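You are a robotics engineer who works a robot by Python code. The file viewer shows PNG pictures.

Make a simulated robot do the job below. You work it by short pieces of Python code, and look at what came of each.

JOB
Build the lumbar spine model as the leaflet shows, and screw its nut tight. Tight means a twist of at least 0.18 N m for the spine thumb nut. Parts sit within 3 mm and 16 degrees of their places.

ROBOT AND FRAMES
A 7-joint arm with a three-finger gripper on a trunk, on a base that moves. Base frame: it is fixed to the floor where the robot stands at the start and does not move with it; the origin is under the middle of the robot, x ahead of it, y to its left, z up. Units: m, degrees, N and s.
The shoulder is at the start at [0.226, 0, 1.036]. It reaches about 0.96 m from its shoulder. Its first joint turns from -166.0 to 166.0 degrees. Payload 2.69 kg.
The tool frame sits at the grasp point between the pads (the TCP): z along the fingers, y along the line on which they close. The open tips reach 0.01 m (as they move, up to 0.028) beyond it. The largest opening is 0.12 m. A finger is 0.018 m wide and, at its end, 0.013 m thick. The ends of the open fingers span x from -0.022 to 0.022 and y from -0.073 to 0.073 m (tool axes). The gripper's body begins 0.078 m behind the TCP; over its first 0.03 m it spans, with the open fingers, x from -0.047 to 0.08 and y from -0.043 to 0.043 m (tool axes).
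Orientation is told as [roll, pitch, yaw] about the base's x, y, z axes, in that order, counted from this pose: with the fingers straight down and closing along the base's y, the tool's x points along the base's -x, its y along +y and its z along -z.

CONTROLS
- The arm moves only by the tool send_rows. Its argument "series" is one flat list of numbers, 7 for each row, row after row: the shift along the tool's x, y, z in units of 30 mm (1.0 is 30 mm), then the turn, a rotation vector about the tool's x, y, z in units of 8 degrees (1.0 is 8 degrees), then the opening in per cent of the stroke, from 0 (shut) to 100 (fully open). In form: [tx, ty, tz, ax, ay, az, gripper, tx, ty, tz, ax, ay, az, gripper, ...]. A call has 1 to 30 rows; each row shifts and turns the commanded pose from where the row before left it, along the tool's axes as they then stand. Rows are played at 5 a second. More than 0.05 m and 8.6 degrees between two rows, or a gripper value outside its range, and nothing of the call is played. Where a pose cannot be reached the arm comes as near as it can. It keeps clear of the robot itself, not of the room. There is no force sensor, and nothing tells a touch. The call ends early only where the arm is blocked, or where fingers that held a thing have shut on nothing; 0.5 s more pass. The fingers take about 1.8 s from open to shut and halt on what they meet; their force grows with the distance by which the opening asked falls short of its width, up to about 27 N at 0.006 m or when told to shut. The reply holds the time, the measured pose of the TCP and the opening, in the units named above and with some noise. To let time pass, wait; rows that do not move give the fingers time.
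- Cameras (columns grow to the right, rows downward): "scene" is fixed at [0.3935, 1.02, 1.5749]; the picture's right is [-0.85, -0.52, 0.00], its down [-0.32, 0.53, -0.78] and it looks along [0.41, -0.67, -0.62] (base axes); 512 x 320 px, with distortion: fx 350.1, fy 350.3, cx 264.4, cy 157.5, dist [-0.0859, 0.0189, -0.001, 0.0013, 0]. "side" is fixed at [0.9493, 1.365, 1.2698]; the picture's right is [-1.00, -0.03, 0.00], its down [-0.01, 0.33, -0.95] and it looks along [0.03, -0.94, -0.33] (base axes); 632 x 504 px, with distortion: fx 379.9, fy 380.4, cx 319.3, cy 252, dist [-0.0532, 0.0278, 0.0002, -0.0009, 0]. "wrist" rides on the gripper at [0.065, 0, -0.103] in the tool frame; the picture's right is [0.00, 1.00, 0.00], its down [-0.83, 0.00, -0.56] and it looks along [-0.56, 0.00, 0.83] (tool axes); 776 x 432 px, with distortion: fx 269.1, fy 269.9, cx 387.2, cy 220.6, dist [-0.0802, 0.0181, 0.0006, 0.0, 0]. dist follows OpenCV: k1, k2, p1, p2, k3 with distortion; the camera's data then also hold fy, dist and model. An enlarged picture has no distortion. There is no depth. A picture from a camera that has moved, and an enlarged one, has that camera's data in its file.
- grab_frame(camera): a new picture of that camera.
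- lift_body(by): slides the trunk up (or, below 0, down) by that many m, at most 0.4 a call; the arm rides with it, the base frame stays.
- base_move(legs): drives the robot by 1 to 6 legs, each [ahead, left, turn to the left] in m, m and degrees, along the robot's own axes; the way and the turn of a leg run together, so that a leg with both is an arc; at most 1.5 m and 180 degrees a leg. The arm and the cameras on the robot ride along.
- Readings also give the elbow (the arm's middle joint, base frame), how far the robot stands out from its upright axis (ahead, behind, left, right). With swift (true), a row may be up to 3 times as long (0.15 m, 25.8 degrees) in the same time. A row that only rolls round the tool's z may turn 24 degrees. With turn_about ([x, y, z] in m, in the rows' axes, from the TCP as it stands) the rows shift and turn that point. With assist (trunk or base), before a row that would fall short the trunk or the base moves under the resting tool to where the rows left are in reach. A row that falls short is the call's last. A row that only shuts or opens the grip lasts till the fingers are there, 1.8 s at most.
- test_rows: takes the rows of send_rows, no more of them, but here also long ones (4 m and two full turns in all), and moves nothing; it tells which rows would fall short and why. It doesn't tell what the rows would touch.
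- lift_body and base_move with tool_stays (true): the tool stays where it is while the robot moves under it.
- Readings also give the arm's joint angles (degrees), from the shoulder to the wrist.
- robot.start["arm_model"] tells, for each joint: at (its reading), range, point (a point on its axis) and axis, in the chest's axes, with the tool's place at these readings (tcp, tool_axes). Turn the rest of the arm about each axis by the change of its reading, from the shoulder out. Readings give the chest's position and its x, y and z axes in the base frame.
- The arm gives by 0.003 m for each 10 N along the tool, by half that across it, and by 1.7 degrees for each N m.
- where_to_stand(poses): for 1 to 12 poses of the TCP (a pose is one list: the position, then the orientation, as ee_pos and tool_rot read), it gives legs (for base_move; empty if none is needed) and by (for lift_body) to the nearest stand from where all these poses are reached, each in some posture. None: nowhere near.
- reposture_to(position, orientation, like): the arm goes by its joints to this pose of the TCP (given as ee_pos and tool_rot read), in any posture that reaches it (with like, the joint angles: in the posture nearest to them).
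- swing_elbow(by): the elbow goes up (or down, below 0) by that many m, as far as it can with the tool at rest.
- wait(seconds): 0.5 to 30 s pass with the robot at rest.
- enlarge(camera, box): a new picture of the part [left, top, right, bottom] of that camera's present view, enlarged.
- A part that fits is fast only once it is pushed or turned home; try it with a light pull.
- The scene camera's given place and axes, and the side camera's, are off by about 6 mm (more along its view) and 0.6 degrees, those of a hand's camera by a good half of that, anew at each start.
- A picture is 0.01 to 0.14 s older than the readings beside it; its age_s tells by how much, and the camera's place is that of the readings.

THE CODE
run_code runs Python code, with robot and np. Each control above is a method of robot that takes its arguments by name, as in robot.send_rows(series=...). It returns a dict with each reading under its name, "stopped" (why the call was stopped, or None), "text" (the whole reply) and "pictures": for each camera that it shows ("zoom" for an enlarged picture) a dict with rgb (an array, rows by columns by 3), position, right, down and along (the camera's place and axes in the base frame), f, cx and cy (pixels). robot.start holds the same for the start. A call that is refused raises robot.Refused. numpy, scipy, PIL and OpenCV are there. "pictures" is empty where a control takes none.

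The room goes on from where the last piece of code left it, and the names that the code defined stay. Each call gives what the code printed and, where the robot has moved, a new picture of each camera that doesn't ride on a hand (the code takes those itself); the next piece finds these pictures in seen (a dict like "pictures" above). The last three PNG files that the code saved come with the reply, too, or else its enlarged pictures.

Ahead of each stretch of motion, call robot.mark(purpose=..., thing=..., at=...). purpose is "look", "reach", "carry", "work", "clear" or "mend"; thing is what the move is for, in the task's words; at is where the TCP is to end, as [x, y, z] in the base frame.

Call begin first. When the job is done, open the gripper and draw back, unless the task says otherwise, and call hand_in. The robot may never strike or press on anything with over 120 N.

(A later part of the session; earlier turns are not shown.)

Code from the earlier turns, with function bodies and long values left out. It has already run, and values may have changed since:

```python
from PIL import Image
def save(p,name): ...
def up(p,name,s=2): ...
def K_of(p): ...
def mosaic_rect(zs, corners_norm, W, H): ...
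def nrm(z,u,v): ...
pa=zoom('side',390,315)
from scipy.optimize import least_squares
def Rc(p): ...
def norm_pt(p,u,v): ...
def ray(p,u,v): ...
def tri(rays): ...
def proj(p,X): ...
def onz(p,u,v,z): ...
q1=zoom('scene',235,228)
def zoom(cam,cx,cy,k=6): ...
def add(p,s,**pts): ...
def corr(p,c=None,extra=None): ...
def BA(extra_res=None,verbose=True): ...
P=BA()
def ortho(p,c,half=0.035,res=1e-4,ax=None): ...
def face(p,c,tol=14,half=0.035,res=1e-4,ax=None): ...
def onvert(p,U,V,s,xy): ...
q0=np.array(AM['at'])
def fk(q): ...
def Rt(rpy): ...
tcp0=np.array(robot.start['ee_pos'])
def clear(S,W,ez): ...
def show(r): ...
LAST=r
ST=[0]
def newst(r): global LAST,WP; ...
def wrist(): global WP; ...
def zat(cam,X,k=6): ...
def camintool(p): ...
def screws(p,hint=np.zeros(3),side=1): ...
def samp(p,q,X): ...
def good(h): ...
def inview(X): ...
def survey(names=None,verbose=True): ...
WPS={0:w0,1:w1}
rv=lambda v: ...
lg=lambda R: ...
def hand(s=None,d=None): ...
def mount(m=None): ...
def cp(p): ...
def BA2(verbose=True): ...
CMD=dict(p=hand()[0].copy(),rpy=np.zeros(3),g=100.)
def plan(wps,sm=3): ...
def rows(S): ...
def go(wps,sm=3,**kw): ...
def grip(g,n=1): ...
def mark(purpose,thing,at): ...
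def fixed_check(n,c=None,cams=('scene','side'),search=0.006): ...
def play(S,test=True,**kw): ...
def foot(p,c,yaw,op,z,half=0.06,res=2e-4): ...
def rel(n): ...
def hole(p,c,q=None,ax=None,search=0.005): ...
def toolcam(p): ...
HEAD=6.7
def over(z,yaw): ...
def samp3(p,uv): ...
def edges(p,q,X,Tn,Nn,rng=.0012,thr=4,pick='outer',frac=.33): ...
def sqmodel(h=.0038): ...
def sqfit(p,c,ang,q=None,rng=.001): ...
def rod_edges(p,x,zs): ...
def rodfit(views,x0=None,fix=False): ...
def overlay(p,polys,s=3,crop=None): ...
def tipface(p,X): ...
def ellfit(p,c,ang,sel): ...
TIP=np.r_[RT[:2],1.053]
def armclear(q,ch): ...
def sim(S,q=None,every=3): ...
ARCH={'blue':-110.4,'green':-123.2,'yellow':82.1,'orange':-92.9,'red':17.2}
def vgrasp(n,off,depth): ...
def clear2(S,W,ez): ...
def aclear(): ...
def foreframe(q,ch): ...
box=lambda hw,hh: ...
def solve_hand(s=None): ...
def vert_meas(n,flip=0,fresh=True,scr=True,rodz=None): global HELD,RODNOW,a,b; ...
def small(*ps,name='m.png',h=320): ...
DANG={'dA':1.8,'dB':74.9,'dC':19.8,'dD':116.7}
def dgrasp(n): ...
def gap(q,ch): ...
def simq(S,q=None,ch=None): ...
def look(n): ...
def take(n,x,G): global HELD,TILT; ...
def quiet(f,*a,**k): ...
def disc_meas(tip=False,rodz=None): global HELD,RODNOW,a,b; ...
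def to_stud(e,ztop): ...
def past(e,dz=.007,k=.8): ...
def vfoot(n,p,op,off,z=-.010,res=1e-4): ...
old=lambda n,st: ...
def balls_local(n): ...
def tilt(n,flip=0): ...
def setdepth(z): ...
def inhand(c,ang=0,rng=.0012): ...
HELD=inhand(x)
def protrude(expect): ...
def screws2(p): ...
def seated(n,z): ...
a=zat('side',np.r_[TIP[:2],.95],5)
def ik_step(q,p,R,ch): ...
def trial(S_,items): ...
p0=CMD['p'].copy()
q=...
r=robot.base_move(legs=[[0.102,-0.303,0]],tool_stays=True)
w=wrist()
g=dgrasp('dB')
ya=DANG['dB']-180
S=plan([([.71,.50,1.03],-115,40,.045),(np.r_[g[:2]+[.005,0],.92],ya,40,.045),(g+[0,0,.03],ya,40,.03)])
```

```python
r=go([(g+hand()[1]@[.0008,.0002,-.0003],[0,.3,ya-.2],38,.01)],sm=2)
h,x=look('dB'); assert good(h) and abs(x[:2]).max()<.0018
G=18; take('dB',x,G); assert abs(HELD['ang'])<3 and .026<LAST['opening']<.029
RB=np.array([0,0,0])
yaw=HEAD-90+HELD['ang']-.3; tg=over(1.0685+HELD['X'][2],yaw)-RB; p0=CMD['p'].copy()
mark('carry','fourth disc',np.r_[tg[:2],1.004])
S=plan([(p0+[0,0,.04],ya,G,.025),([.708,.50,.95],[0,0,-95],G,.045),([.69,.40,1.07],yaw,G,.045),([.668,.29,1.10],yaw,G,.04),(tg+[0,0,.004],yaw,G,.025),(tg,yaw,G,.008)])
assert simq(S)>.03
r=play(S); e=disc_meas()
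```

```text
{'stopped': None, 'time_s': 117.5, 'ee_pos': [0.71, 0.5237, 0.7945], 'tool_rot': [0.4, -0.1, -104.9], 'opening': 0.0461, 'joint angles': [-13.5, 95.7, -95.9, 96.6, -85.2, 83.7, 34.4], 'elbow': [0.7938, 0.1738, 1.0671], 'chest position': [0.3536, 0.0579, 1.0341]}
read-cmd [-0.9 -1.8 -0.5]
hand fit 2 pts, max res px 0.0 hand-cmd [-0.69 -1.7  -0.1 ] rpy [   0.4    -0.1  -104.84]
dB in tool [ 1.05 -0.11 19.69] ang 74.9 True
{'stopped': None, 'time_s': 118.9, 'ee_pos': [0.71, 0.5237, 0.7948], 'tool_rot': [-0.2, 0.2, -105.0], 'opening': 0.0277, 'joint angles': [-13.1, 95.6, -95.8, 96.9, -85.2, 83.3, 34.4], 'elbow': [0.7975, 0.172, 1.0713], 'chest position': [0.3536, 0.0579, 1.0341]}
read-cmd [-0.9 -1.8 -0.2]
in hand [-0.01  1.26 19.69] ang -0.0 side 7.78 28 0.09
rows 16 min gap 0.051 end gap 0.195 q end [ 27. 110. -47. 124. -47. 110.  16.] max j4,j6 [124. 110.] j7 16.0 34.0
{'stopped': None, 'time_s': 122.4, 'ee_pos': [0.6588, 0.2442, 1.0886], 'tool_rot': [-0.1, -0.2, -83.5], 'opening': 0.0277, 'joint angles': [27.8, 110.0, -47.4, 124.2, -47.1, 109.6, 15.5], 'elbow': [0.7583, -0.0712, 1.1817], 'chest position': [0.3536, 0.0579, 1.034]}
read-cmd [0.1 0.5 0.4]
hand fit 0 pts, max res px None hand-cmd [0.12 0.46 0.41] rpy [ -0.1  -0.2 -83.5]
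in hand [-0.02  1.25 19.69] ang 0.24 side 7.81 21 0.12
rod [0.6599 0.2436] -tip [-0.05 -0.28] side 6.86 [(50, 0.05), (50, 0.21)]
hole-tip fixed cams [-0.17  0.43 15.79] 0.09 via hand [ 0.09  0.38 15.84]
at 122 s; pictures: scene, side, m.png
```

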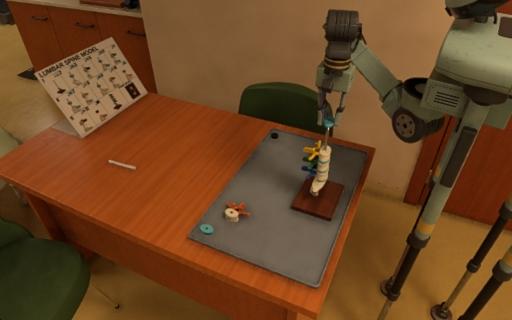

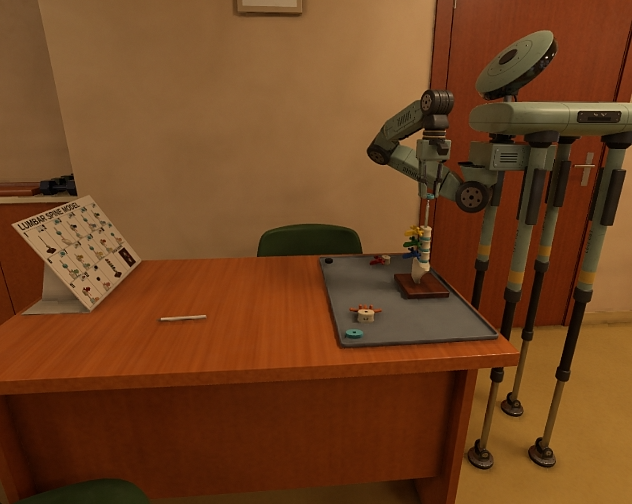

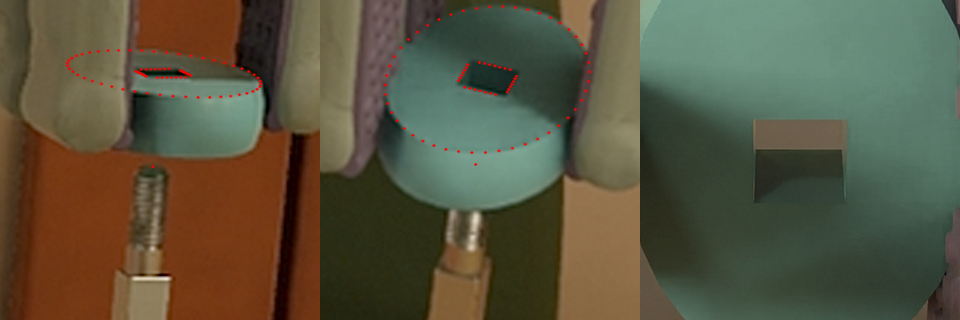

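```python
print('peg top over body',tri([ray(cp(q1),628/2.5,36/2.5),ray(cp(pa),273/2,377/2)])[0][2]-P['orange'][2])
to_stud(e,-.0052); e=disc_meas(True,rodz=[])
assert abs(e[:2]).max()<.0013 and abs(e[2]+.0052)<.0012
past(e,.008); pz=protrude(.008-e[2])
```

```text
peg top over body 0.004264425758448209
{'stopped': None, 'time_s': 124.0, 'ee_pos': [0.6587, 0.2432, 1.0684], 'tool_rot': [-0.1, -0.3, -83.5], 'opening': 0.0277, 'joint angles': [28.2, 108.3, -49.3, 127.0, -48.9, 107.9, 15.8], 'elbow': [0.7609, -0.0758, 1.1703], 'chest position': [0.3536, 0.0579, 1.034]}
read-cmd [-0.2 -0.1  1.2]
hand fit 0 pts, max res px None hand-cmd [-0.16 -0.11  1.2 ] rpy [ -0.1  -0.3 -83.5]
in hand [-0.01  1.24 19.69] ang 0.45 side 7.78 28 0.33
hole-tip fixed cams [ 0.4  -0.86 -5.47] 0.0 via hand [-0.01 -0.65 -4.36]
hole-tip wrist [ 0.58 -0.83 -5.46]
{'stopped': None, 'time_s': 125.3, 'ee_pos': [0.658, 0.2439, 1.0594], 'tool_rot': [-0.1, -0.3, -83.5], 'opening': 0.0277, 'joint angles': [28.4, 107.8, -50.0, 128.0, -49.6, 107.3, 16.0], 'elbow': [0.7639, -0.0781, 1.1685], 'chest position': [0.3536, 0.0579, 1.034]}
read-cmd [-0.4 -0.1  0.2]
tip face [383.8 211.2] [42.3 53.8]
protrudes 12.24 expected 13.46 dy -0.27
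at 125 s; pictures: scene, side, m.png, b.png
```

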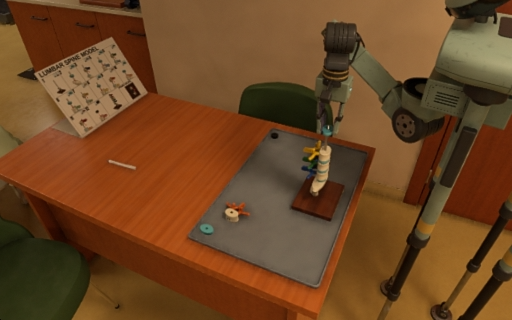

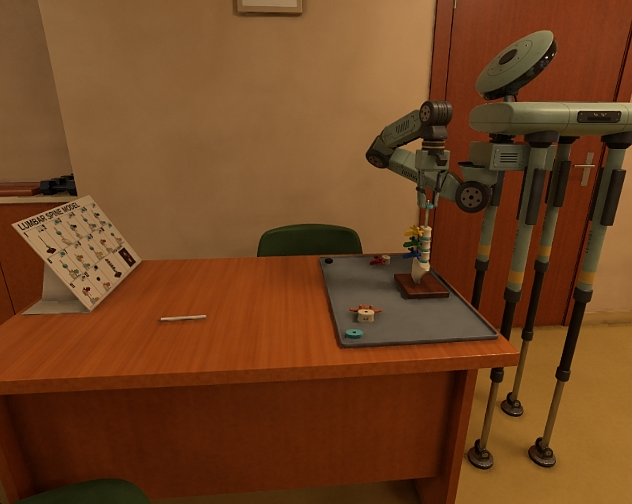

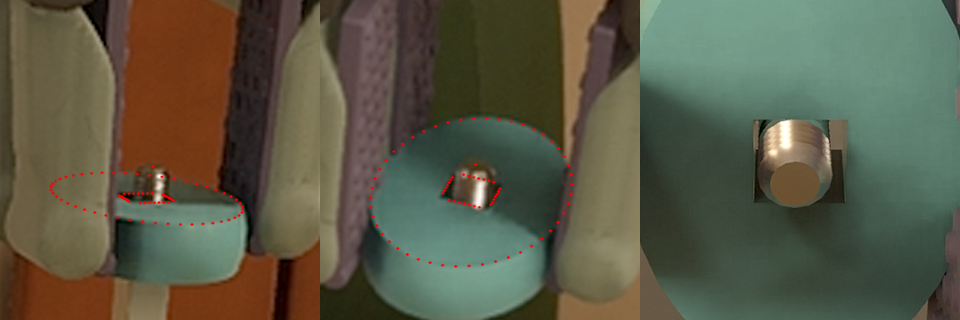

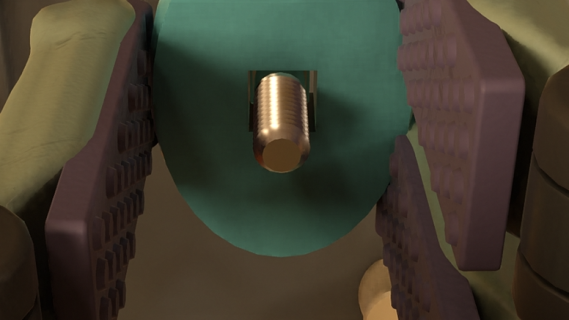

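```python
xy=CMD['p'][:2]+[-.0002,.0003]
r=go([(np.r_[xy,1.0045],yaw,G,.011)])
mark('clear','fourth disc',np.r_[xy,1.09])
grip(36)
a=zat('side',np.r_[TIP[:2],.97],5);b=zat('scene',np.r_[TIP[:2],.96]);small(a,b,h=400,name='a.png')
g=vgrasp('orange',.0016,.008); ya=ARCH['orange']-.1; p0=CMD['p'].copy()
S=plan([(p0+[0,0,.085],yaw,40,.035),(p0+[.02,.025,.098],yaw,46,.04),([.83,.43,1.04],-91,50,.045),(np.r_[g[:2],.9],ya,50,.045),(g+[0,0,.028],ya,50,.03)])
assert simq(S)>.03
mark('reach','orange vertebra L2',g)
play(S); h,x=look('orange'); simq(plan([(g,ya,50,.01)]))
```

```text
{'stopped': None, 'time_s': 127.0, 'ee_pos': [0.6585, 0.244, 1.0048], 'tool_rot': [-0.1, -0.3, -83.5], 'opening': 0.0277, 'joint angles': [31.4, 107.1, -56.9, 134.3, -54.2, 99.8, 14.6], 'elbow': [0.7593, -0.0919, 1.159], 'chest position': [0.3542, 0.0589, 1.0352]}
read-cmd [ 0.3 -0.3  0.3]
{'stopped': None, 'time_s': 127.8, 'ee_pos': [0.6585, 0.2439, 1.0049], 'tool_rot': [-0.1, -0.3, -83.5], 'opening': 0.0432, 'joint angles': [31.4, 107.1, -56.9, 134.3, -54.2, 99.8, 14.6], 'elbow': [0.7593, -0.0919, 1.159], 'chest position': [0.3542, 0.0589, 1.0352]}
read-cmd [ 0.3 -0.4  0.4]
rows 16 min gap 0.104 end gap 0.104 q end [ -0.  96. -90.  89. -84.  90.   2.] max j4,j6 [135. 109.] j7 1.0 15.0
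{'stopped': None, 'time_s': 131.4, 'ee_pos': [0.8522, 0.4559, 0.8389], 'tool_rot': [0.1, 0.1, -93.1], 'opening': 0.0592, 'joint angles': [-0.6, 98.8, -93.4, 88.9, -81.2, 86.9, 2.0], 'elbow': [0.8082, 0.096, 1.0865], 'chest position': [0.3542, 0.0589, 1.0352]}
read-cmd [ 0.1 -0.4 -0.1]
hand fit 1 pts, max res px 0.0 hand-cmd [ 0.14 -1.06  0.12] rpy [  0.1    0.09 -93.1 ]
orange in tool [-0.63 -0.27 47.92] ang 87.2 True
rows 5 min gap 0.103 end gap 0.103 q end [ -1.  97. -95.  89. -83.  85.   2.] max j4,j6 [89. 87.] j7 2.0 2.0
at 131 s; pictures: scene, side, a.png, m.png
```

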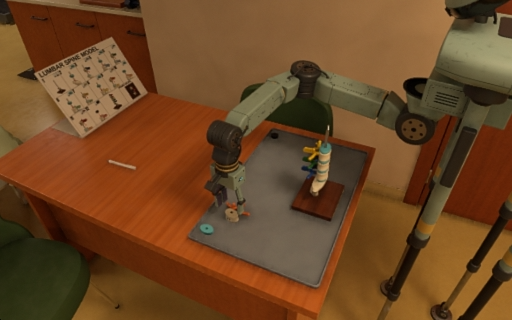

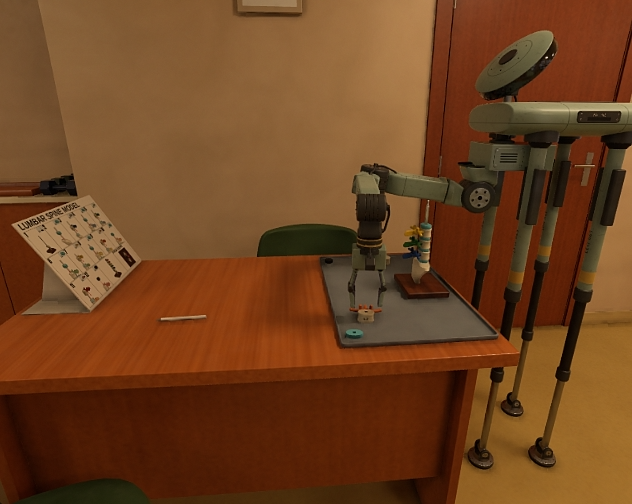

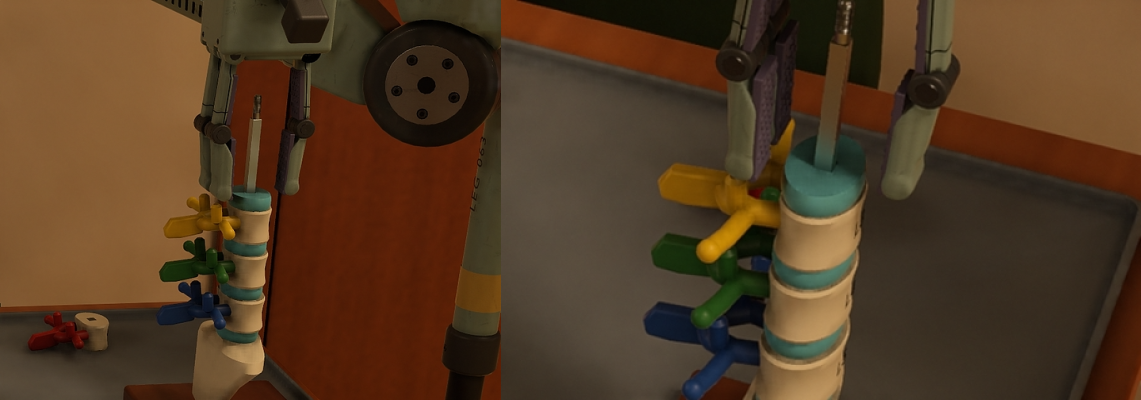

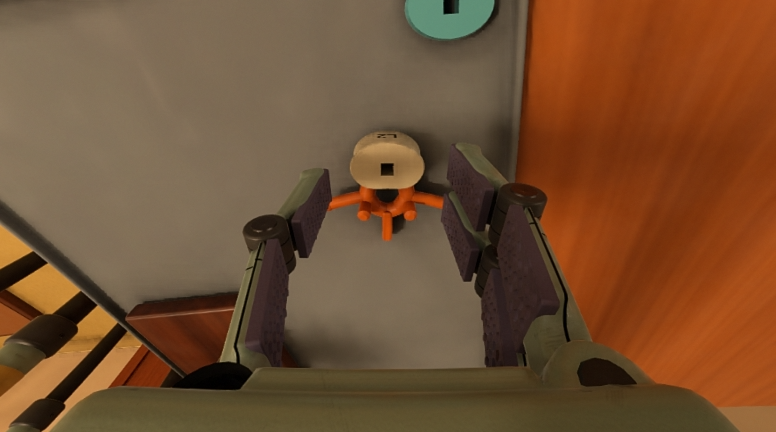

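```python
r=go([(g+hand()[1]@[.001,-.0005,0],ya+.1,50,.01)],sm=2)
h,x=look('orange'); print(h['side'])
assert good(h) and abs(x[0]+.0016)<.001 and abs(x[1])<.002
G=30.5; take('orange',x,G)
assert abs(HELD['ang'])<3 and .040<LAST['opening']<.046
RB=np.array([.0001,-.0001,0])
yaw=HEAD+HELD['ang']; tg=over(1.053+.031+HELD['X'][2],yaw)-RB
mark('carry','orange vertebra L2',np.r_[tg[:2],1.024])
p0=CMD['p'].copy()
S=plan([(p0+[0,0,.04],CMD['rpy'][2]+4,G,.025),([.82,.42,1.04],-25,G,.045),([.71,.30,1.112],2,G,.04),(tg+[0,0,.005],yaw,G,.025),(tg,yaw,G,.008)])
assert simq(S)>.03
play(S); e=vert_meas('orange'); tilt('orange'); small(a,HELD['p'])
```

```text
{'stopped': None, 'time_s': 132.6, 'ee_pos': [0.8515, 0.4576, 0.8102], 'tool_rot': [0.0, 0.0, -93.1], 'opening': 0.0592, 'joint angles': [-0.8, 96.0, -94.7, 89.0, -84.0, 85.4, 2.3], 'elbow': [0.8106, 0.0984, 1.0722], 'chest position': [0.354, 0.0586, 1.0364]}
read-cmd [-0.2  0.3 -0.8]
hand fit 1 pts, max res px 0.0 hand-cmd [ 0.21 -0.94 -0.32] rpy [  0.    -0.01 -93.1 ]
orange in tool [-1.67  0.25 19.48] ang 87.0 True
[7.7634 7.7634]
{'stopped': None, 'time_s': 133.3, 'ee_pos': [0.8514, 0.4576, 0.8101], 'tool_rot': [-0.1, 0.0, -92.4], 'opening': 0.0435, 'joint angles': [-0.8, 95.9, -94.7, 89.0, -84.0, 85.4, 1.8], 'elbow': [0.8148, 0.0973, 1.0692], 'chest position': [0.354, 0.0586, 1.0364]}
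read-cmd [-0.3  0.3 -0.9]
in hand [-2.05  0.32 19.48] ang 0.52 side 7.78 28 0.08
rows 20 min gap 0.103 end gap 0.195 q end [ 28. 111. -46. 122. -46. 111. -75.] max j4,j6 [122. 113.] j7 -75.0 2.0
{'stopped': None, 'time_s': 137.7, 'ee_pos': [0.6583, 0.2426, 1.1036], 'tool_rot': [-0.3, 0.1, 7.3], 'opening': 0.0435, 'joint angles': [28.2, 112.0, -46.6, 122.3, -45.5, 110.1, -76.2], 'elbow': [0.751, -0.0728, 1.1942], 'chest position': [0.3555, 0.0573, 1.0362]}
read-cmd [ 0.5 -0.8  0.1]
hand fit 1 pts, max res px 0.0 hand-cmd [ 0.47 -0.66  0.06] rpy [-0.28  0.1   7.31]
hand fit 9 pts, max res px 0.18 hand-cmd [-0.11 -0.11  0.3 ] rpy [-0.34  0.04  7.31]
in hand [-2.1   0.31 19.48] ang 0.53 side 7.79 28 0.06
ball - predicted [-0.51 -0.03  0.46] 0.04 (25, 0.22, np.float64(4.68)) (25, 0.1, np.float64(4.62)) heading 6.78
rod [0.6599 0.244 ] -tip [-0.06  0.16] side 6.9 [(50, 0.06), (50, 0.13)]
hole - tip [-0.16 -0.13 31.24]
  ball 1 [-0.45  0.11  0.51] (25, 0.22, np.float64(4.68))
  ball -1 [-0.64  0.14  0.85] (25, 0.15, np.float64(4.69))
part roll, pitch [-0.24 -1.34]
at 138 s; pictures: scene, side, m.png
```

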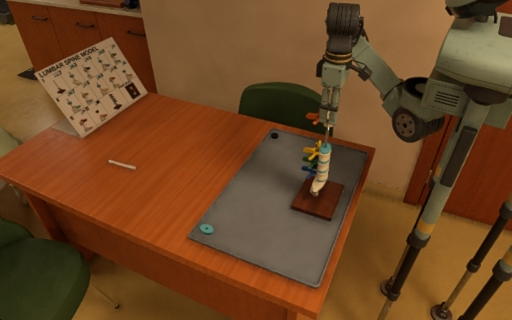

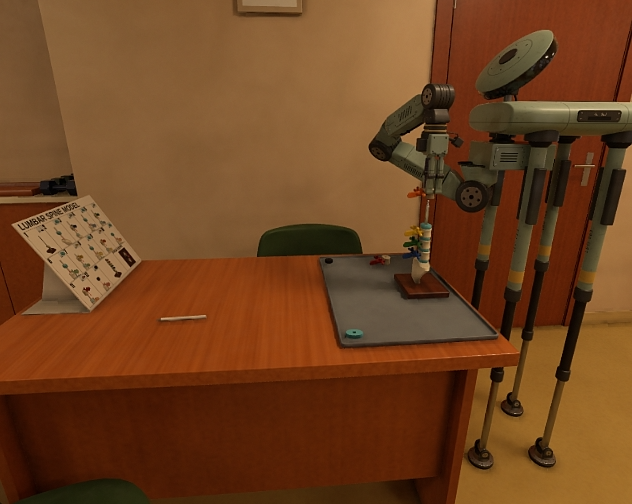

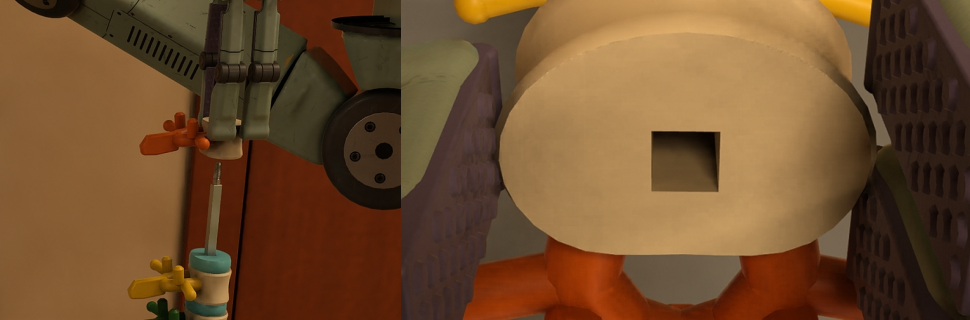

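```python
setdepth(.01875); t,R=hand(); e=t+R@HELD['X']-P['top']; print(e*1000)
yaw=np.array([.3,0,CMD['rpy'][2]])
to_stud(e+[.00015,-.0002,0],.0102); e=vert_meas('orange',rodz=[])
assert abs(e[:2]).max()<.0014 and abs(e[2]-.0102)<.0012
past(e-[0,.0001,0],.009); e=vert_meas('orange',rodz=[]); small(a,HELD['p'])
```

```text
[-0.5414 -0.1885 31.9649]
{'stopped': None, 'time_s': 139.2, 'ee_pos': [0.6584, 0.2434, 1.081], 'tool_rot': [0.0, 0.2, 7.2], 'opening': 0.0435, 'joint angles': [28.6, 109.9, -48.3, 125.2, -47.4, 108.1, -75.7], 'elbow': [0.7564, -0.0792, 1.1813], 'chest position': [0.3555, 0.0573, 1.0362]}
read-cmd [ 0.2 -0.4 -0.7]
hand fit 1 pts, max res px 0.0 hand-cmd [ 0.13 -0.07 -0.9 ] rpy [0.05 0.2  7.21]
hand fit 9 pts, max res px 0.24 hand-cmd [-0.07  0.29  0.28] rpy [0.08 0.25 7.23]
in hand [-1.69  0.27 18.75] ang 0.57 side 7.76 28 0.11
ball - predicted [-0.18 -0.07 -0.29] 0.01 (25, 0.2, np.float64(4.69)) (25, 0.07, np.float64(4.65)) heading 6.66
hole - tip [-0.22  0.7  10.18]
{'stopped': None, 'time_s': 140.5, 'ee_pos': [0.6592, 0.2423, 1.0717], 'tool_rot': [0.0, 0.2, 7.2], 'opening': 0.0435, 'joint angles': [28.8, 109.1, -49.0, 126.4, -48.2, 107.5, -75.6], 'elbow': [0.7577, -0.0832, 1.177], 'chest position': [0.3555, 0.0574, 1.0362]}
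read-cmd [ 0.8 -1.  -1. ]
hand fit 1 pts, max res px 0.01 hand-cmd [ 0.79 -0.53 -1.27] rpy [0.07 0.2  7.21]
hand fit 9 pts, max res px 0.14 hand-cmd [ 0.44 -0.01  0.58] rpy [0.14 0.24 7.22]
in hand [-1.71  0.3  18.75] ang 0.56 side 7.75 28 0.08
ball - predicted [-0.22  0.15  0.02] 0.02 (25, 0.28, np.float64(4.69)) (25, 0.11, np.float64(4.58)) heading 6.66
hole - tip [ 0.48 -0.03  1.48]
at 141 s; pictures: scene, side, m.png
```

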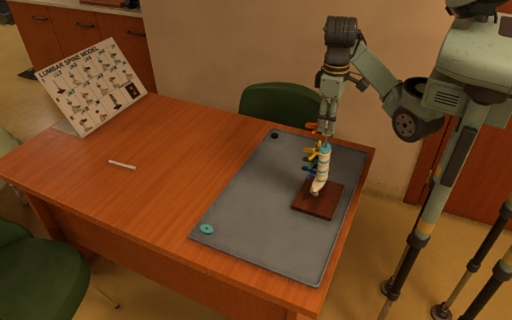

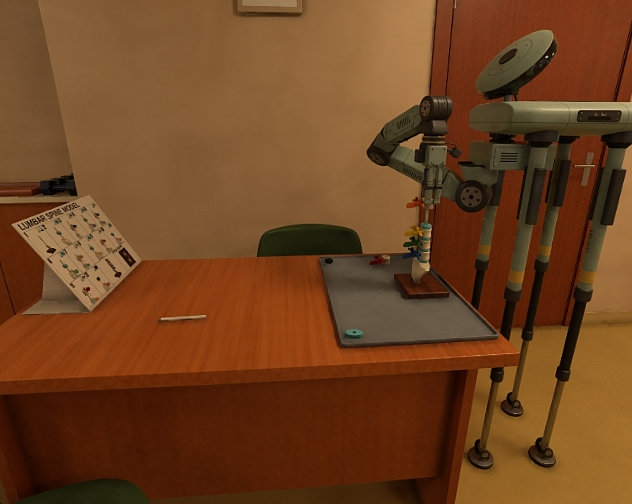

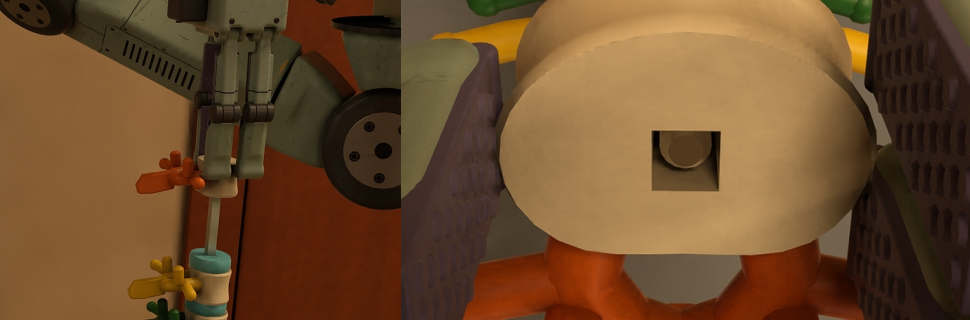

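```python
xy=CMD['p'][:2]+[-.0003,.0001]
r=go([(np.r_[xy,1.028],yaw,G,.012),(np.r_[xy,1.0228],yaw,G,.004)])
mark('clear','orange vertebra L2',np.r_[xy,1.10])
grip(50)
seated('orange',1.004)
a=zat('side',np.r_[TIP[:2],.97],5);b=zat('scene',np.r_[TIP[:2],.98]);small(a,b,h=400,name='a.png')
A=rv([0,0,np.radians(HEAD)])
def stackpts(ztop):
    L=[[.03,.045,-.01],[.03,-.045,-.01],[.028,.014,.002],[.028,-.014,.002],[.066,0,-.006],[.07,0,-.014],[0,.024,-.003],[0,-.024,-.003],[-.014,0,-.003]]
    return np.vstack([np.r_[TIP[:2],z]+np.array(L)@A.T for z in(ztop,ztop-.036)]+[TIP-np.outer(np.arange(0,.05,.005),[0,0,1])])
OBST=stackpts(1.004)
def gap(q,ch):
    o,F,_=foreframe(q,ch); L=(OBST-o)@F
    d=np.maximum(np.maximum(np.array([-.25,-.03,-.04])-L,L-np.array([0,.03,.034])),0); g1=np.linalg.norm(d,axis=1).min()
    pts=fk(q)[2]+ch; Ls=np.vstack([np.linspace(pts[1],pts[3],30),np.linspace(pts[3],pts[4],10)]); rr=np.r_[np.full(26,.056),np.full(7,.07),np.full(7,.052)]
    g2=(np.linalg.norm(Ls[:,None]-OBST[None],axis=2).min(1)-rr).min()
    return min(g1,g2)-.004
g=dgrasp('dA')+[0,.0008,0]; ya=DANG['dA']-.1; p0=CMD['p'].copy()
for via in ([.86,.50,1.04],[.85,.40,.98],[.86,.36,.90]):
    wps=[(p0+[0,0,.025],yaw,50,.02),(p0+[0,0,.068],[0,0,6],46,.035),(p0+[.025,.025,.08],5,42,.04),(via,ya,36,.045),(np.r_[g[:2],.86],ya,36,.045),(g,ya,36,.03)]
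    simq(plan(wps))
```

```text
{'stopped': None, 'time_s': 142.3, 'ee_pos': [0.6583, 0.2429, 1.023], 'tool_rot': [0.0, 0.1, 7.3], 'opening': 0.0435, 'joint angles': [29.5, 105.2, -53.9, 132.7, -53.2, 103.8, -74.5], 'elbow': [0.7654, -0.0869, 1.149], 'chest position': [0.3555, 0.0574, 1.0362]}
read-cmd [ 0.2 -0.5  0.2]
{'stopped': None, 'time_s': 143.1, 'ee_pos': [0.6588, 0.2432, 1.023], 'tool_rot': [0.2, 0.0, 7.3], 'opening': 0.0605, 'joint angles': [29.5, 105.2, -53.8, 132.8, -53.4, 103.7, -74.5], 'elbow': [0.7654, -0.0869, 1.149], 'chest position': [0.3555, 0.0574, 1.0362]}
read-cmd [ 0.7 -0.2  0.2]
orange top z 1.0032 heading 7.4 radius err -0.36 fit 0.58
rows 19 min gap 0.01 end gap 0.01 q end [ -15.   91.  -93.   65.  -88.   88. -101.] max j4,j6 [133. 109.] j7 -101.0 -74.0
rows 18 min gap 0.009 end gap 0.009 q end [ -15.   91.  -92.   65.  -88.   88. -101.] max j4,j6 [133. 109.] j7 -101.0 -74.0
rows 18 min gap 0.007 end gap 0.007 q end [ -15.   90.  -91.   65.  -89.   89. -101.] max j4,j6 [133. 109.] j7 -101.0 -74.0
at 143 s; pictures: scene, side, a.png
```

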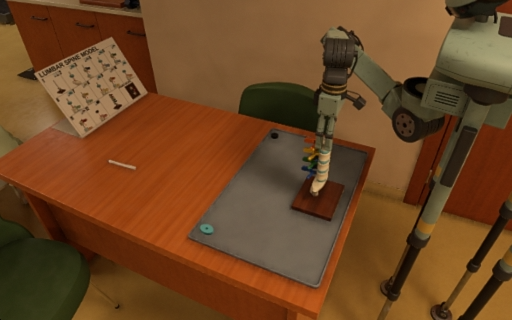

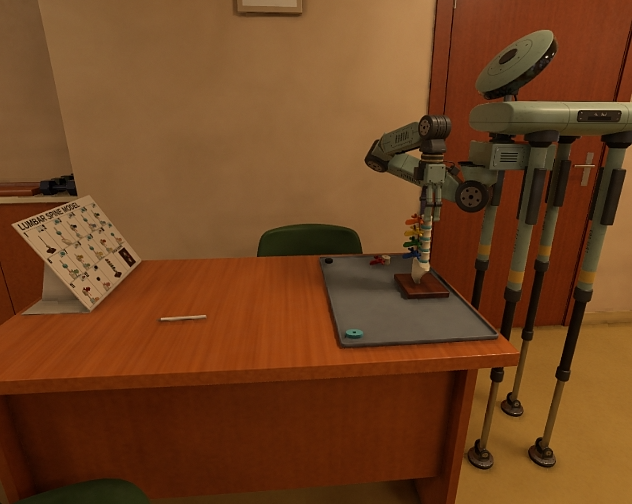

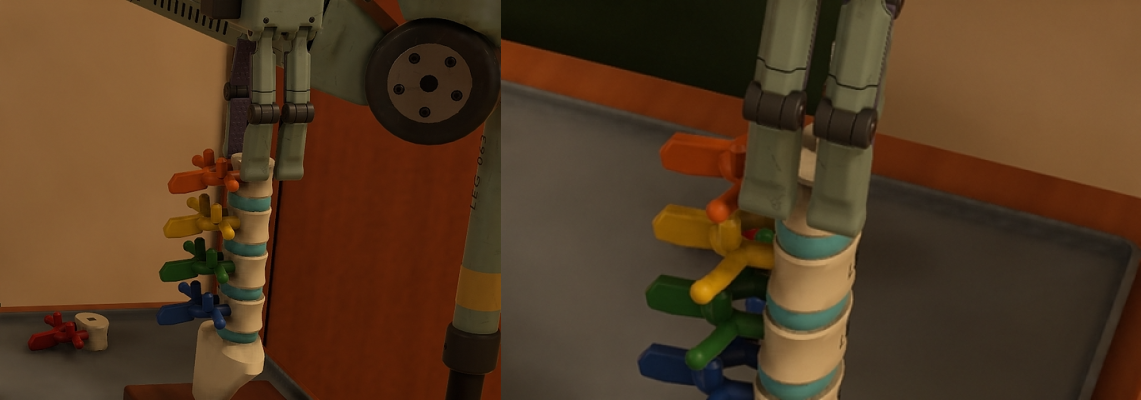

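```python
def with_j2(q,p,R,ch,j2):
    q=q.copy()
    s=least_squares(lambda x:np.r_[fk(x)[0]+ch-p,lg(R@fk(x)[1].T)*.3,(x[1]-j2)*.01],q); return s.x
ch=np.array(LAST['chest position']); qg=np.array([-15,91,-93,65,-88,88,-101.])
for j2 in (91,95,98,101,104,107,110):
    out=[]
    for dz in(0,.04,.1):
        q=with_j2(qg,g+[0,0,dz],Rt([0,0,ya]),ch,j2); out.append((round(float(gap(q,ch)),3),round(float(fk(q)[2][3,2]+ch[2]),3)))
    print(j2,out)
S=plan([(p0+[0,0,.025],yaw,50,.02),(p0+[0,0,.068],[0,0,6],46,.035),(p0+[.025,.025,.08],5,42,.04),([.85,.47,1.02],ya,36,.045),([.875,.50,.88],ya,36,.045)]); simq(S); small(a,h=60)
```

```text
91 [(0.009, 1.041), (0.011, 1.045), (0.009, 1.051)]
95 [(0.02, 1.062), (0.023, 1.066), (0.024, 1.072)]
98 [(0.028, 1.078), (0.032, 1.082), (0.034, 1.088)]
101 [(0.036, 1.094), (0.041, 1.098), (0.044, 1.104)]
104 [(0.037, 1.109), (0.044, 1.113), (0.047, 1.119)]
107 [(0.037, 1.125), (0.045, 1.129), (0.05, 1.134)]
110 [(0.037, 1.14), (0.046, 1.144), (0.053, 1.149)]
rows 15 min gap 0.054 end gap 0.054 q end [ -9.  98. -88.  75. -83.  94. -98.] max j4,j6 [133. 109.] j7 -98.0 -74.0
at 143 s; pictures: m.png
```

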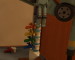

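```python
mark('reach','fifth disc',g)
play(S)
r=robot.swing_elbow(by=float(np.clip(1.15-LAST['elbow'][2],0.02,.09))); newst(r); show(r)
S=plan([(g+[0,0,.028],ya,36,.025)]); assert simq(S)>.028
play(S); print('gap',gap(np.array(LAST['joint angles']),np.array(LAST['chest position']))); h,x=look('dA'); simq(plan([(g,ya,36,.01)]))
```

```text
{'stopped': None, 'time_s': 146.6, 'ee_pos': [0.8733, 0.499, 0.8787], 'tool_rot': [-0.2, 0.1, 1.8], 'opening': 0.0433, 'joint angles': [-8.8, 98.4, -88.8, 74.7, -82.2, 93.5, -98.0], 'elbow': [0.8038, 0.1472, 1.09], 'chest position': [0.354, 0.0578, 1.035]}
read-cmd [-1.7 -1.  -1.3]
{'stopped': None, 'time_s': 147.5, 'ee_pos': [0.8732, 0.499, 0.8792], 'tool_rot': [-0.2, 0.0, 1.8], 'opening': 0.0433, 'joint angles': [-10.0, 109.1, -103.2, 74.8, -68.0, 83.1, -100.7], 'elbow': [0.7876, 0.1491, 1.1484], 'chest position': [0.355, 0.0577, 1.0377]}
rows 5 min gap 0.042 end gap 0.042 q end [ -17.  103. -107.   65.  -71.   80. -103.] max j4,j6 [75. 83.] j7 -103.0 -101.0
{'stopped': None, 'time_s': 149.0, 'ee_pos': [0.8881, 0.5348, 0.8217], 'tool_rot': [-0.2, 0.1, 1.8], 'opening': 0.0433, 'joint angles': [-16.8, 102.5, -106.5, 65.1, -71.5, 80.9, -103.3], 'elbow': [0.7869, 0.1926, 1.1028], 'chest position': [0.355, 0.0578, 1.0377]}
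read-cmd [ 0.6  0.2 -1.1]
gap 0.041037738152407854
hand fit 1 pts, max res px 0.0 hand-cmd [ 0.17 -0.23 -1.23] rpy [-0.21  0.11  1.8 ]
dA in tool [ 0.1  -0.4  46.27] ang 1.9 True
rows 5 min gap 0.036 end gap 0.036 q end [ -17.  100. -108.   65.  -73.   78. -103.] max j4,j6 [65. 81.] j7 -103.0 -103.0
at 149 s; pictures: scene, side, m.png
```

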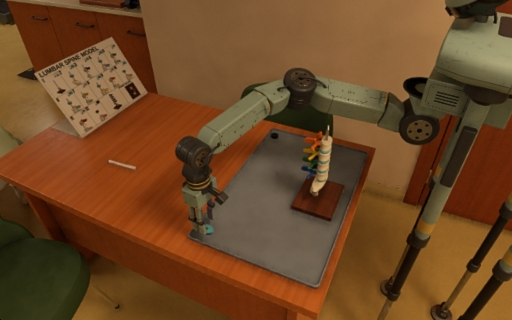

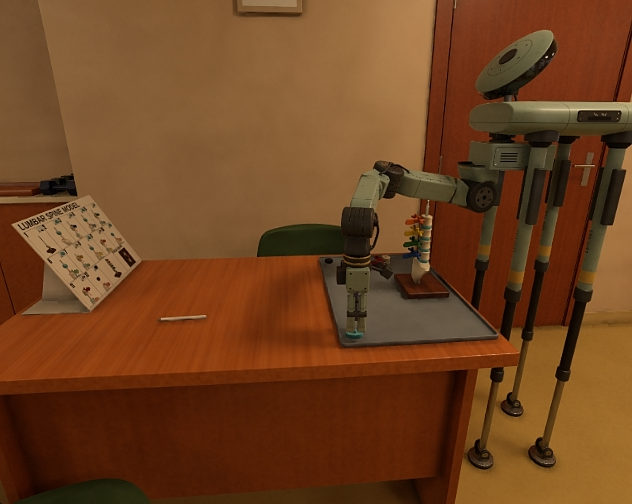

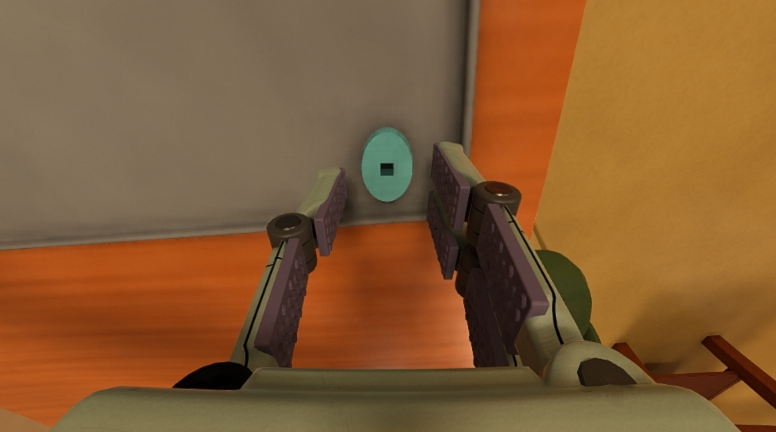

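```python
r=go([(g+[0,-.0004,.001],ya,36,.01)],sm=2)
h,x=look('dA'); assert good(h) and abs(x[:2]).max()<.0018
G=18; take('dA',x,G); assert abs(HELD['ang'])<3 and .026<LAST['opening']<.029
RB=np.array([0,0,0])
yaw=HEAD-90+HELD['ang']; tg=over(1.0685+HELD['X'][2],yaw)-RB; p0=CMD['p'].copy()
mark('carry','fifth disc',np.r_[tg[:2],1.040])
S=plan([(p0+[0,-.002,.04],ya-3,G,.025),([.86,.48,.95],-40,G,.045),([.78,.38,1.07],-75,G,.045),([.69,.28,1.10],yaw,G,.04),(tg+[0,0,.004],yaw,G,.025),(tg,yaw,G,.008)])
assert simq(S)>.03
r=play(S); e=disc_meas(rodz=np.linspace(1.012,1.03,15))
```

```text
{'stopped': None, 'time_s': 150.2, 'ee_pos': [0.8874, 0.5353, 0.7938], 'tool_rot': [-0.2, 0.0, 1.8], 'opening': 0.0433, 'joint angles': [-16.9, 100.3, -107.7, 65.3, -72.9, 78.8, -102.9], 'elbow': [0.7858, 0.1936, 1.0919], 'chest position': [0.3551, 0.0578, 1.0377]}
read-cmd [-0.1  1.1 -2. ]
hand fit 1 pts, max res px 0.0 hand-cmd [ 0.25 -0.13 -1.8 ] rpy [-0.21 -0.    1.8 ]
dA in tool [ 0.26 -0.19 18.7 ] ang 2.0 True
{'stopped': None, 'time_s': 151.4, 'ee_pos': [0.8873, 0.5354, 0.7939], 'tool_rot': [-0.2, 0.0, 1.8], 'opening': 0.0275, 'joint angles': [-16.9, 100.3, -107.7, 65.3, -72.9, 78.8, -102.9], 'elbow': [0.7858, 0.1936, 1.0919], 'chest position': [0.3551, 0.0578, 1.0376]}
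read-cmd [-0.2  1.2 -1.9]
in hand [ 0.18 -1.28 18.7 ] ang 0.36 side 7.69 28 0.11
rows 19 min gap 0.036 end gap 0.188 q end [ 29. 110. -48. 124. -47. 109.  14.] max j4,j6 [124. 109.] j7 -103.0 14.0
{'stopped': None, 'time_s': 155.6, 'ee_pos': [0.6621, 0.242, 1.088], 'tool_rot': [0.1, -0.1, -82.8], 'opening': 0.0275, 'joint angles': [34.1, 116.4, -49.7, 124.1, -44.6, 103.5, 8.1], 'elbow': [0.7285, -0.0937, 1.2153], 'chest position': [0.3545, 0.0584, 1.0362]}
read-cmd [ 0.9 -1.9  0.8]
hand fit 0 pts, max res px None hand-cmd [ 0.87 -1.85  0.8 ] rpy [  0.1  -0.1 -82.8]
in hand [ 0.28 -1.24 18.7 ] ang 0.15 side 7.73 21 0.19
rod [0.6599 0.2436] -tip [-0.06 -0.28] side 6.87 [(30, 0.06), (30, 0.14)]
hole-tip fixed cams [-1.72  4.38 18.52] 0.0 via hand [ 0.94 -1.78 16.24]
at 156 s; pictures: scene, side, m.png
```

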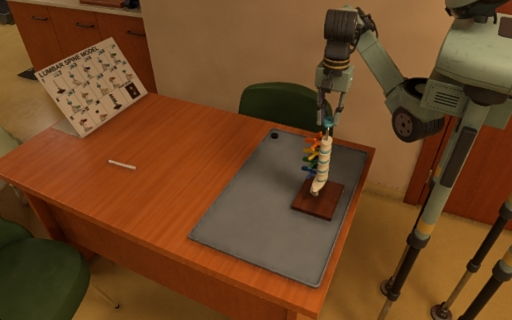

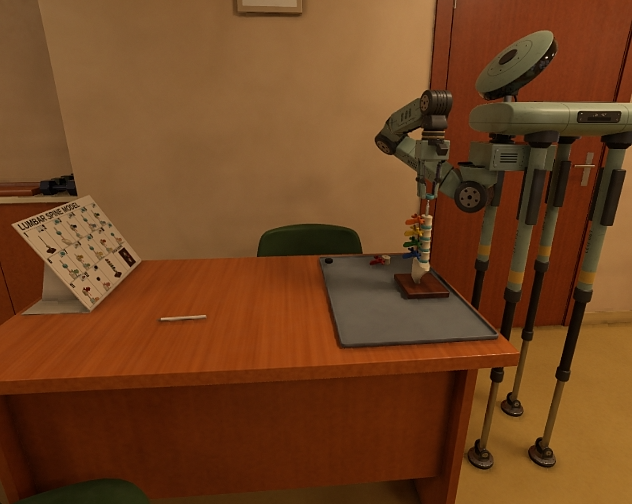

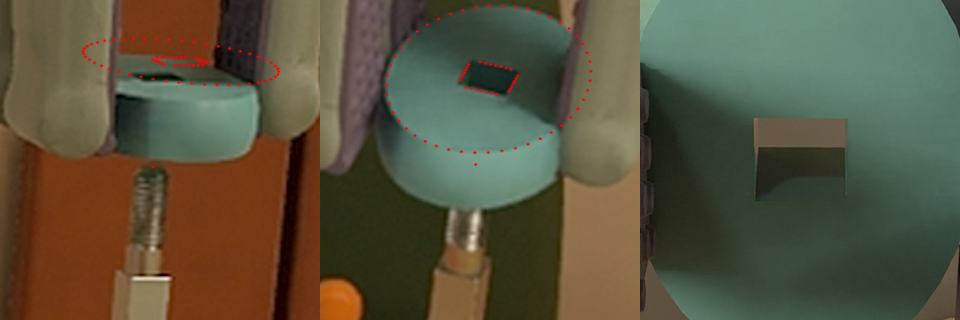

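```python
def ellfit(p,c,ang,sel):
    q=cp(p); R=rv([0,0,np.radians(ang)]); th=np.radians(sel)
    X=np.c_[.02135*np.cos(th),.0147*np.sin(th),0*th]@R.T+c; T=np.c_[-.02135*np.sin(th),.0147*np.cos(th),0*th]@R.T; T/=np.linalg.norm(T,axis=1)[:,None]; N=np.c_[T[:,1],-T[:,0],0*th]
    B=Rc(q)[:,:2]; best=None
    for d in np.array([[0,0],[0,.001],[0,-.001],[0,.002],[0,-.002],[.001,.001],[-.001,.001]]):
        for it in range(3):
            uv,un,ok=edges(p,q,X+B@d,T,N,.0015 if p['cam']=='scene' else .003,thr=3,pick='near',frac=.4)
            s=least_squares(lambda x:np.r_[((proj(q,X+B@x)-uv)*un).sum(1)[ok],(x-d)*200],d,loss='cauchy',f_scale=.3,x_scale=1e-3);d=s.x
        sc=np.exp(-(s.fun[:-2]/.35)**2).sum()
        if best is None or sc>best[0]: best=(sc,d)
    print(p['cam'],round(best[0]/len(sel),2)); return proj(q,c+B@best[1])[0]
e=disc_meas(rodz=[])
```

```text
hand fit 0 pts, max res px None hand-cmd [ 0.87 -1.85  0.8 ] rpy [  0.1  -0.1 -82.8]
in hand [ 0.28 -1.21 18.7 ] ang 0.25 side 7.74 23 0.21
hole-tip fixed cams [ 0.2  -0.94 14.91] 0.06 via hand [ 0.97 -1.77 16.24]
at 156 s; pictures: m.png
```

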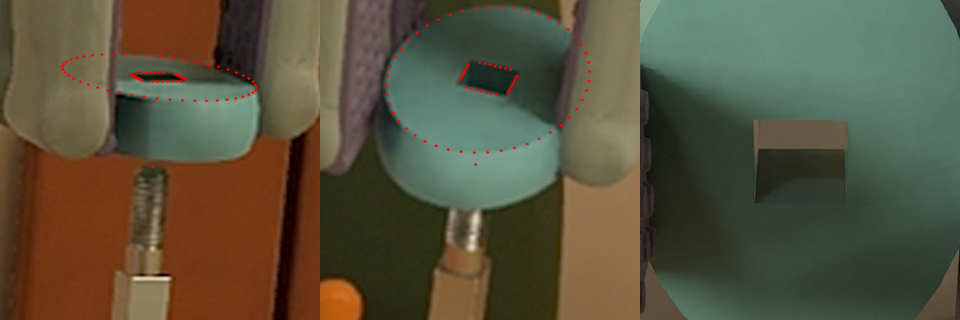

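```python
to_stud(e*[1,.85,1],-.0052); e=disc_meas(True,rodz=[])
assert abs(e[:2]).max()<.0013 and abs(e[2]+.0052)<.0012
past(e,.008); pz=protrude(.008-e[2])
```

```text
{'stopped': None, 'time_s': 157.1, 'ee_pos': [0.661, 0.2449, 1.0665], 'tool_rot': [0.2, -0.1, -82.7], 'opening': 0.0275, 'joint angles': [34.1, 115.3, -51.7, 126.7, -46.4, 101.4, 8.7], 'elbow': [0.7342, -0.0967, 1.2093], 'chest position': [0.3545, 0.0584, 1.0362]}
read-cmd [-0.   0.3 -0.6]
hand fit 0 pts, max res px None hand-cmd [-0.02  0.25 -0.59] rpy [  0.2  -0.1 -82.7]
in hand [ 0.28 -1.24 18.7 ] ang 0.26 side 7.7 24 0.23
hole-tip fixed cams [-0.19  0.91 -4.94] 0.14 via hand [-0.1   1.13 -5.26]
hole-tip wrist [ 0.06  0.67 -4.94]
{'stopped': None, 'time_s': 158.4, 'ee_pos': [0.6615, 0.2447, 1.0592], 'tool_rot': [0.1, -0.1, -82.7], 'opening': 0.0275, 'joint angles': [34.2, 114.7, -52.5, 127.8, -47.1, 100.6, 8.9], 'elbow': [0.7322, -0.0953, 1.2062], 'chest position': [0.3545, 0.0583, 1.0362]}
read-cmd [0.5 0.6 0.1]
tip face [386.6 224.6] [42.6 53.6]
protrudes 13.81 expected 12.94 dy -0.12
at 158 s; pictures: scene, side, m.png, b.png
```

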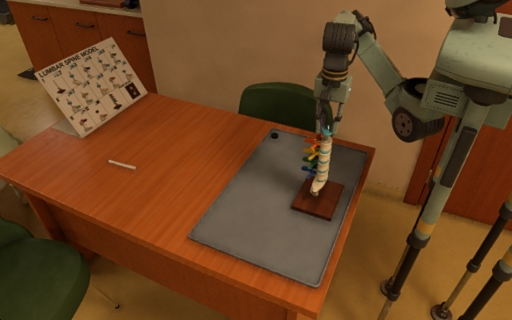

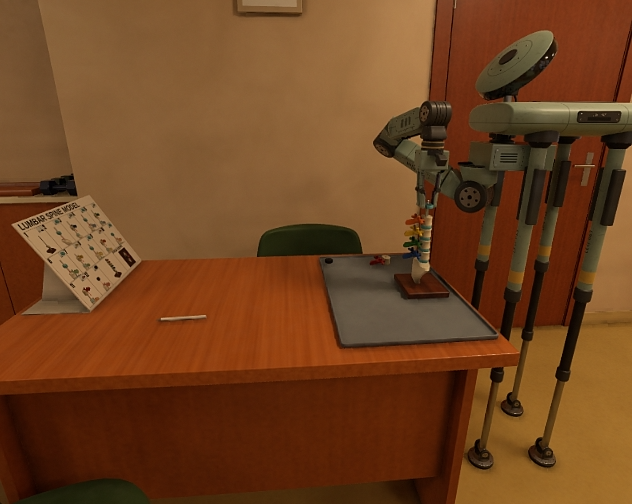

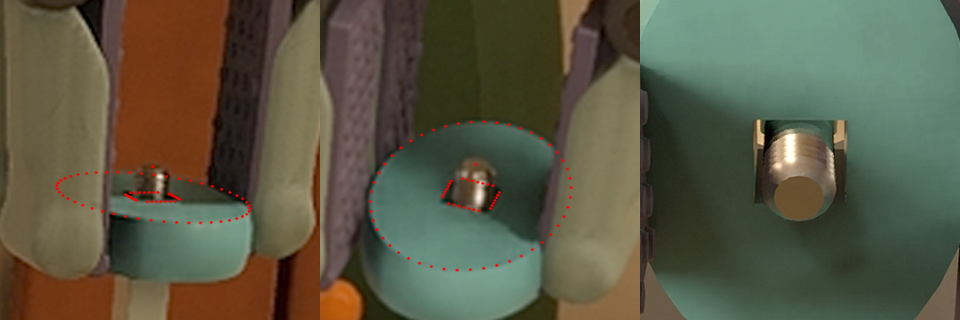

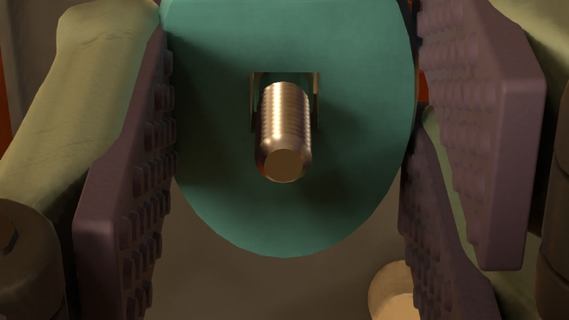

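```python
xy=CMD['p'][:2]+[0,-.0002]
r=go([(np.r_[xy,1.0405],yaw,G,.007)],sm=2)
mark('clear','fifth disc',np.r_[xy,1.10])
grip(36)
a=zat('side',np.r_[TIP[:2],.99],5);b=zat('scene',np.r_[TIP[:2],.99]);small(a,b,h=400,name='a.png')
g=vgrasp('red',.0019,.0072); ya=ARCH['red']; p0=CMD['p'].copy()
S=plan([(p0+[0,0,.05],yaw,38,.03),(p0+[.01,-.03,.062],yaw+12,44,.04),([.73,.05,1.03],-10,47,.045),(np.r_[g[:2],.9],ya,47,.045),(g+[0,0,.028],ya,47,.03)])
assert simq(S)>.03
mark('reach','red vertebra L1',g)
play(S); h,x=look('red'); print(h['side']); simq(plan([(g,ya,47,.01)]))
```

```text
{'stopped': None, 'time_s': 159.5, 'ee_pos': [0.6619, 0.2434, 1.0399], 'tool_rot': [0.1, -0.1, -82.8], 'opening': 0.0275, 'joint angles': [34.4, 113.7, -54.4, 130.1, -48.9, 98.8, 9.3], 'elbow': [0.7372, -0.0998, 1.1969], 'chest position': [0.3545, 0.0584, 1.0362]}
read-cmd [ 0.9 -0.5 -0.6]
{'stopped': None, 'time_s': 160.3, 'ee_pos': [0.6619, 0.2435, 1.0399], 'tool_rot': [0.2, -0.1, -82.8], 'opening': 0.0437, 'joint angles': [34.4, 113.6, -54.4, 130.1, -48.9, 98.8, 9.3], 'elbow': [0.7372, -0.0998, 1.1969], 'chest position': [0.3545, 0.0584, 1.0362]}
read-cmd [ 0.9 -0.4 -0.6]
rows 18 min gap 0.165 end gap 0.165 q end [  78.   77.  -77.  144.  -87.  108. -132.] max j4,j6 [144. 110.] j7 -132.0 11.0
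{'stopped': None, 'time_s': 164.4, 'ee_pos': [0.7389, 0.0165, 0.8394], 'tool_rot': [-0.1, 0.3, 17.3], 'opening': 0.056, 'joint angles': [79.8, 91.6, -82.3, 143.8, -82.7, 93.5, -133.0], 'elbow': [0.5533, -0.2912, 1.0516], 'chest position': [0.3545, 0.0584, 1.0366]}
read-cmd [ 0.5 -1.2 -0.4]
hand fit 2 pts, max res px 0.0 hand-cmd [ 0.89 -0.3  -0.17] rpy [-0.09  0.29 17.3 ]
red in tool [-1.39  0.62 48.42] ang 17.1 True
[7.7055 7.7018]
rows 5 min gap 0.169 end gap 0.169 q end [  80.   90.  -88.  144.  -88.   92. -133.] max j4,j6 [144.  93.] j7 -133.0 -133.0
at 164 s; pictures: scene, side, a.png, m.png
```

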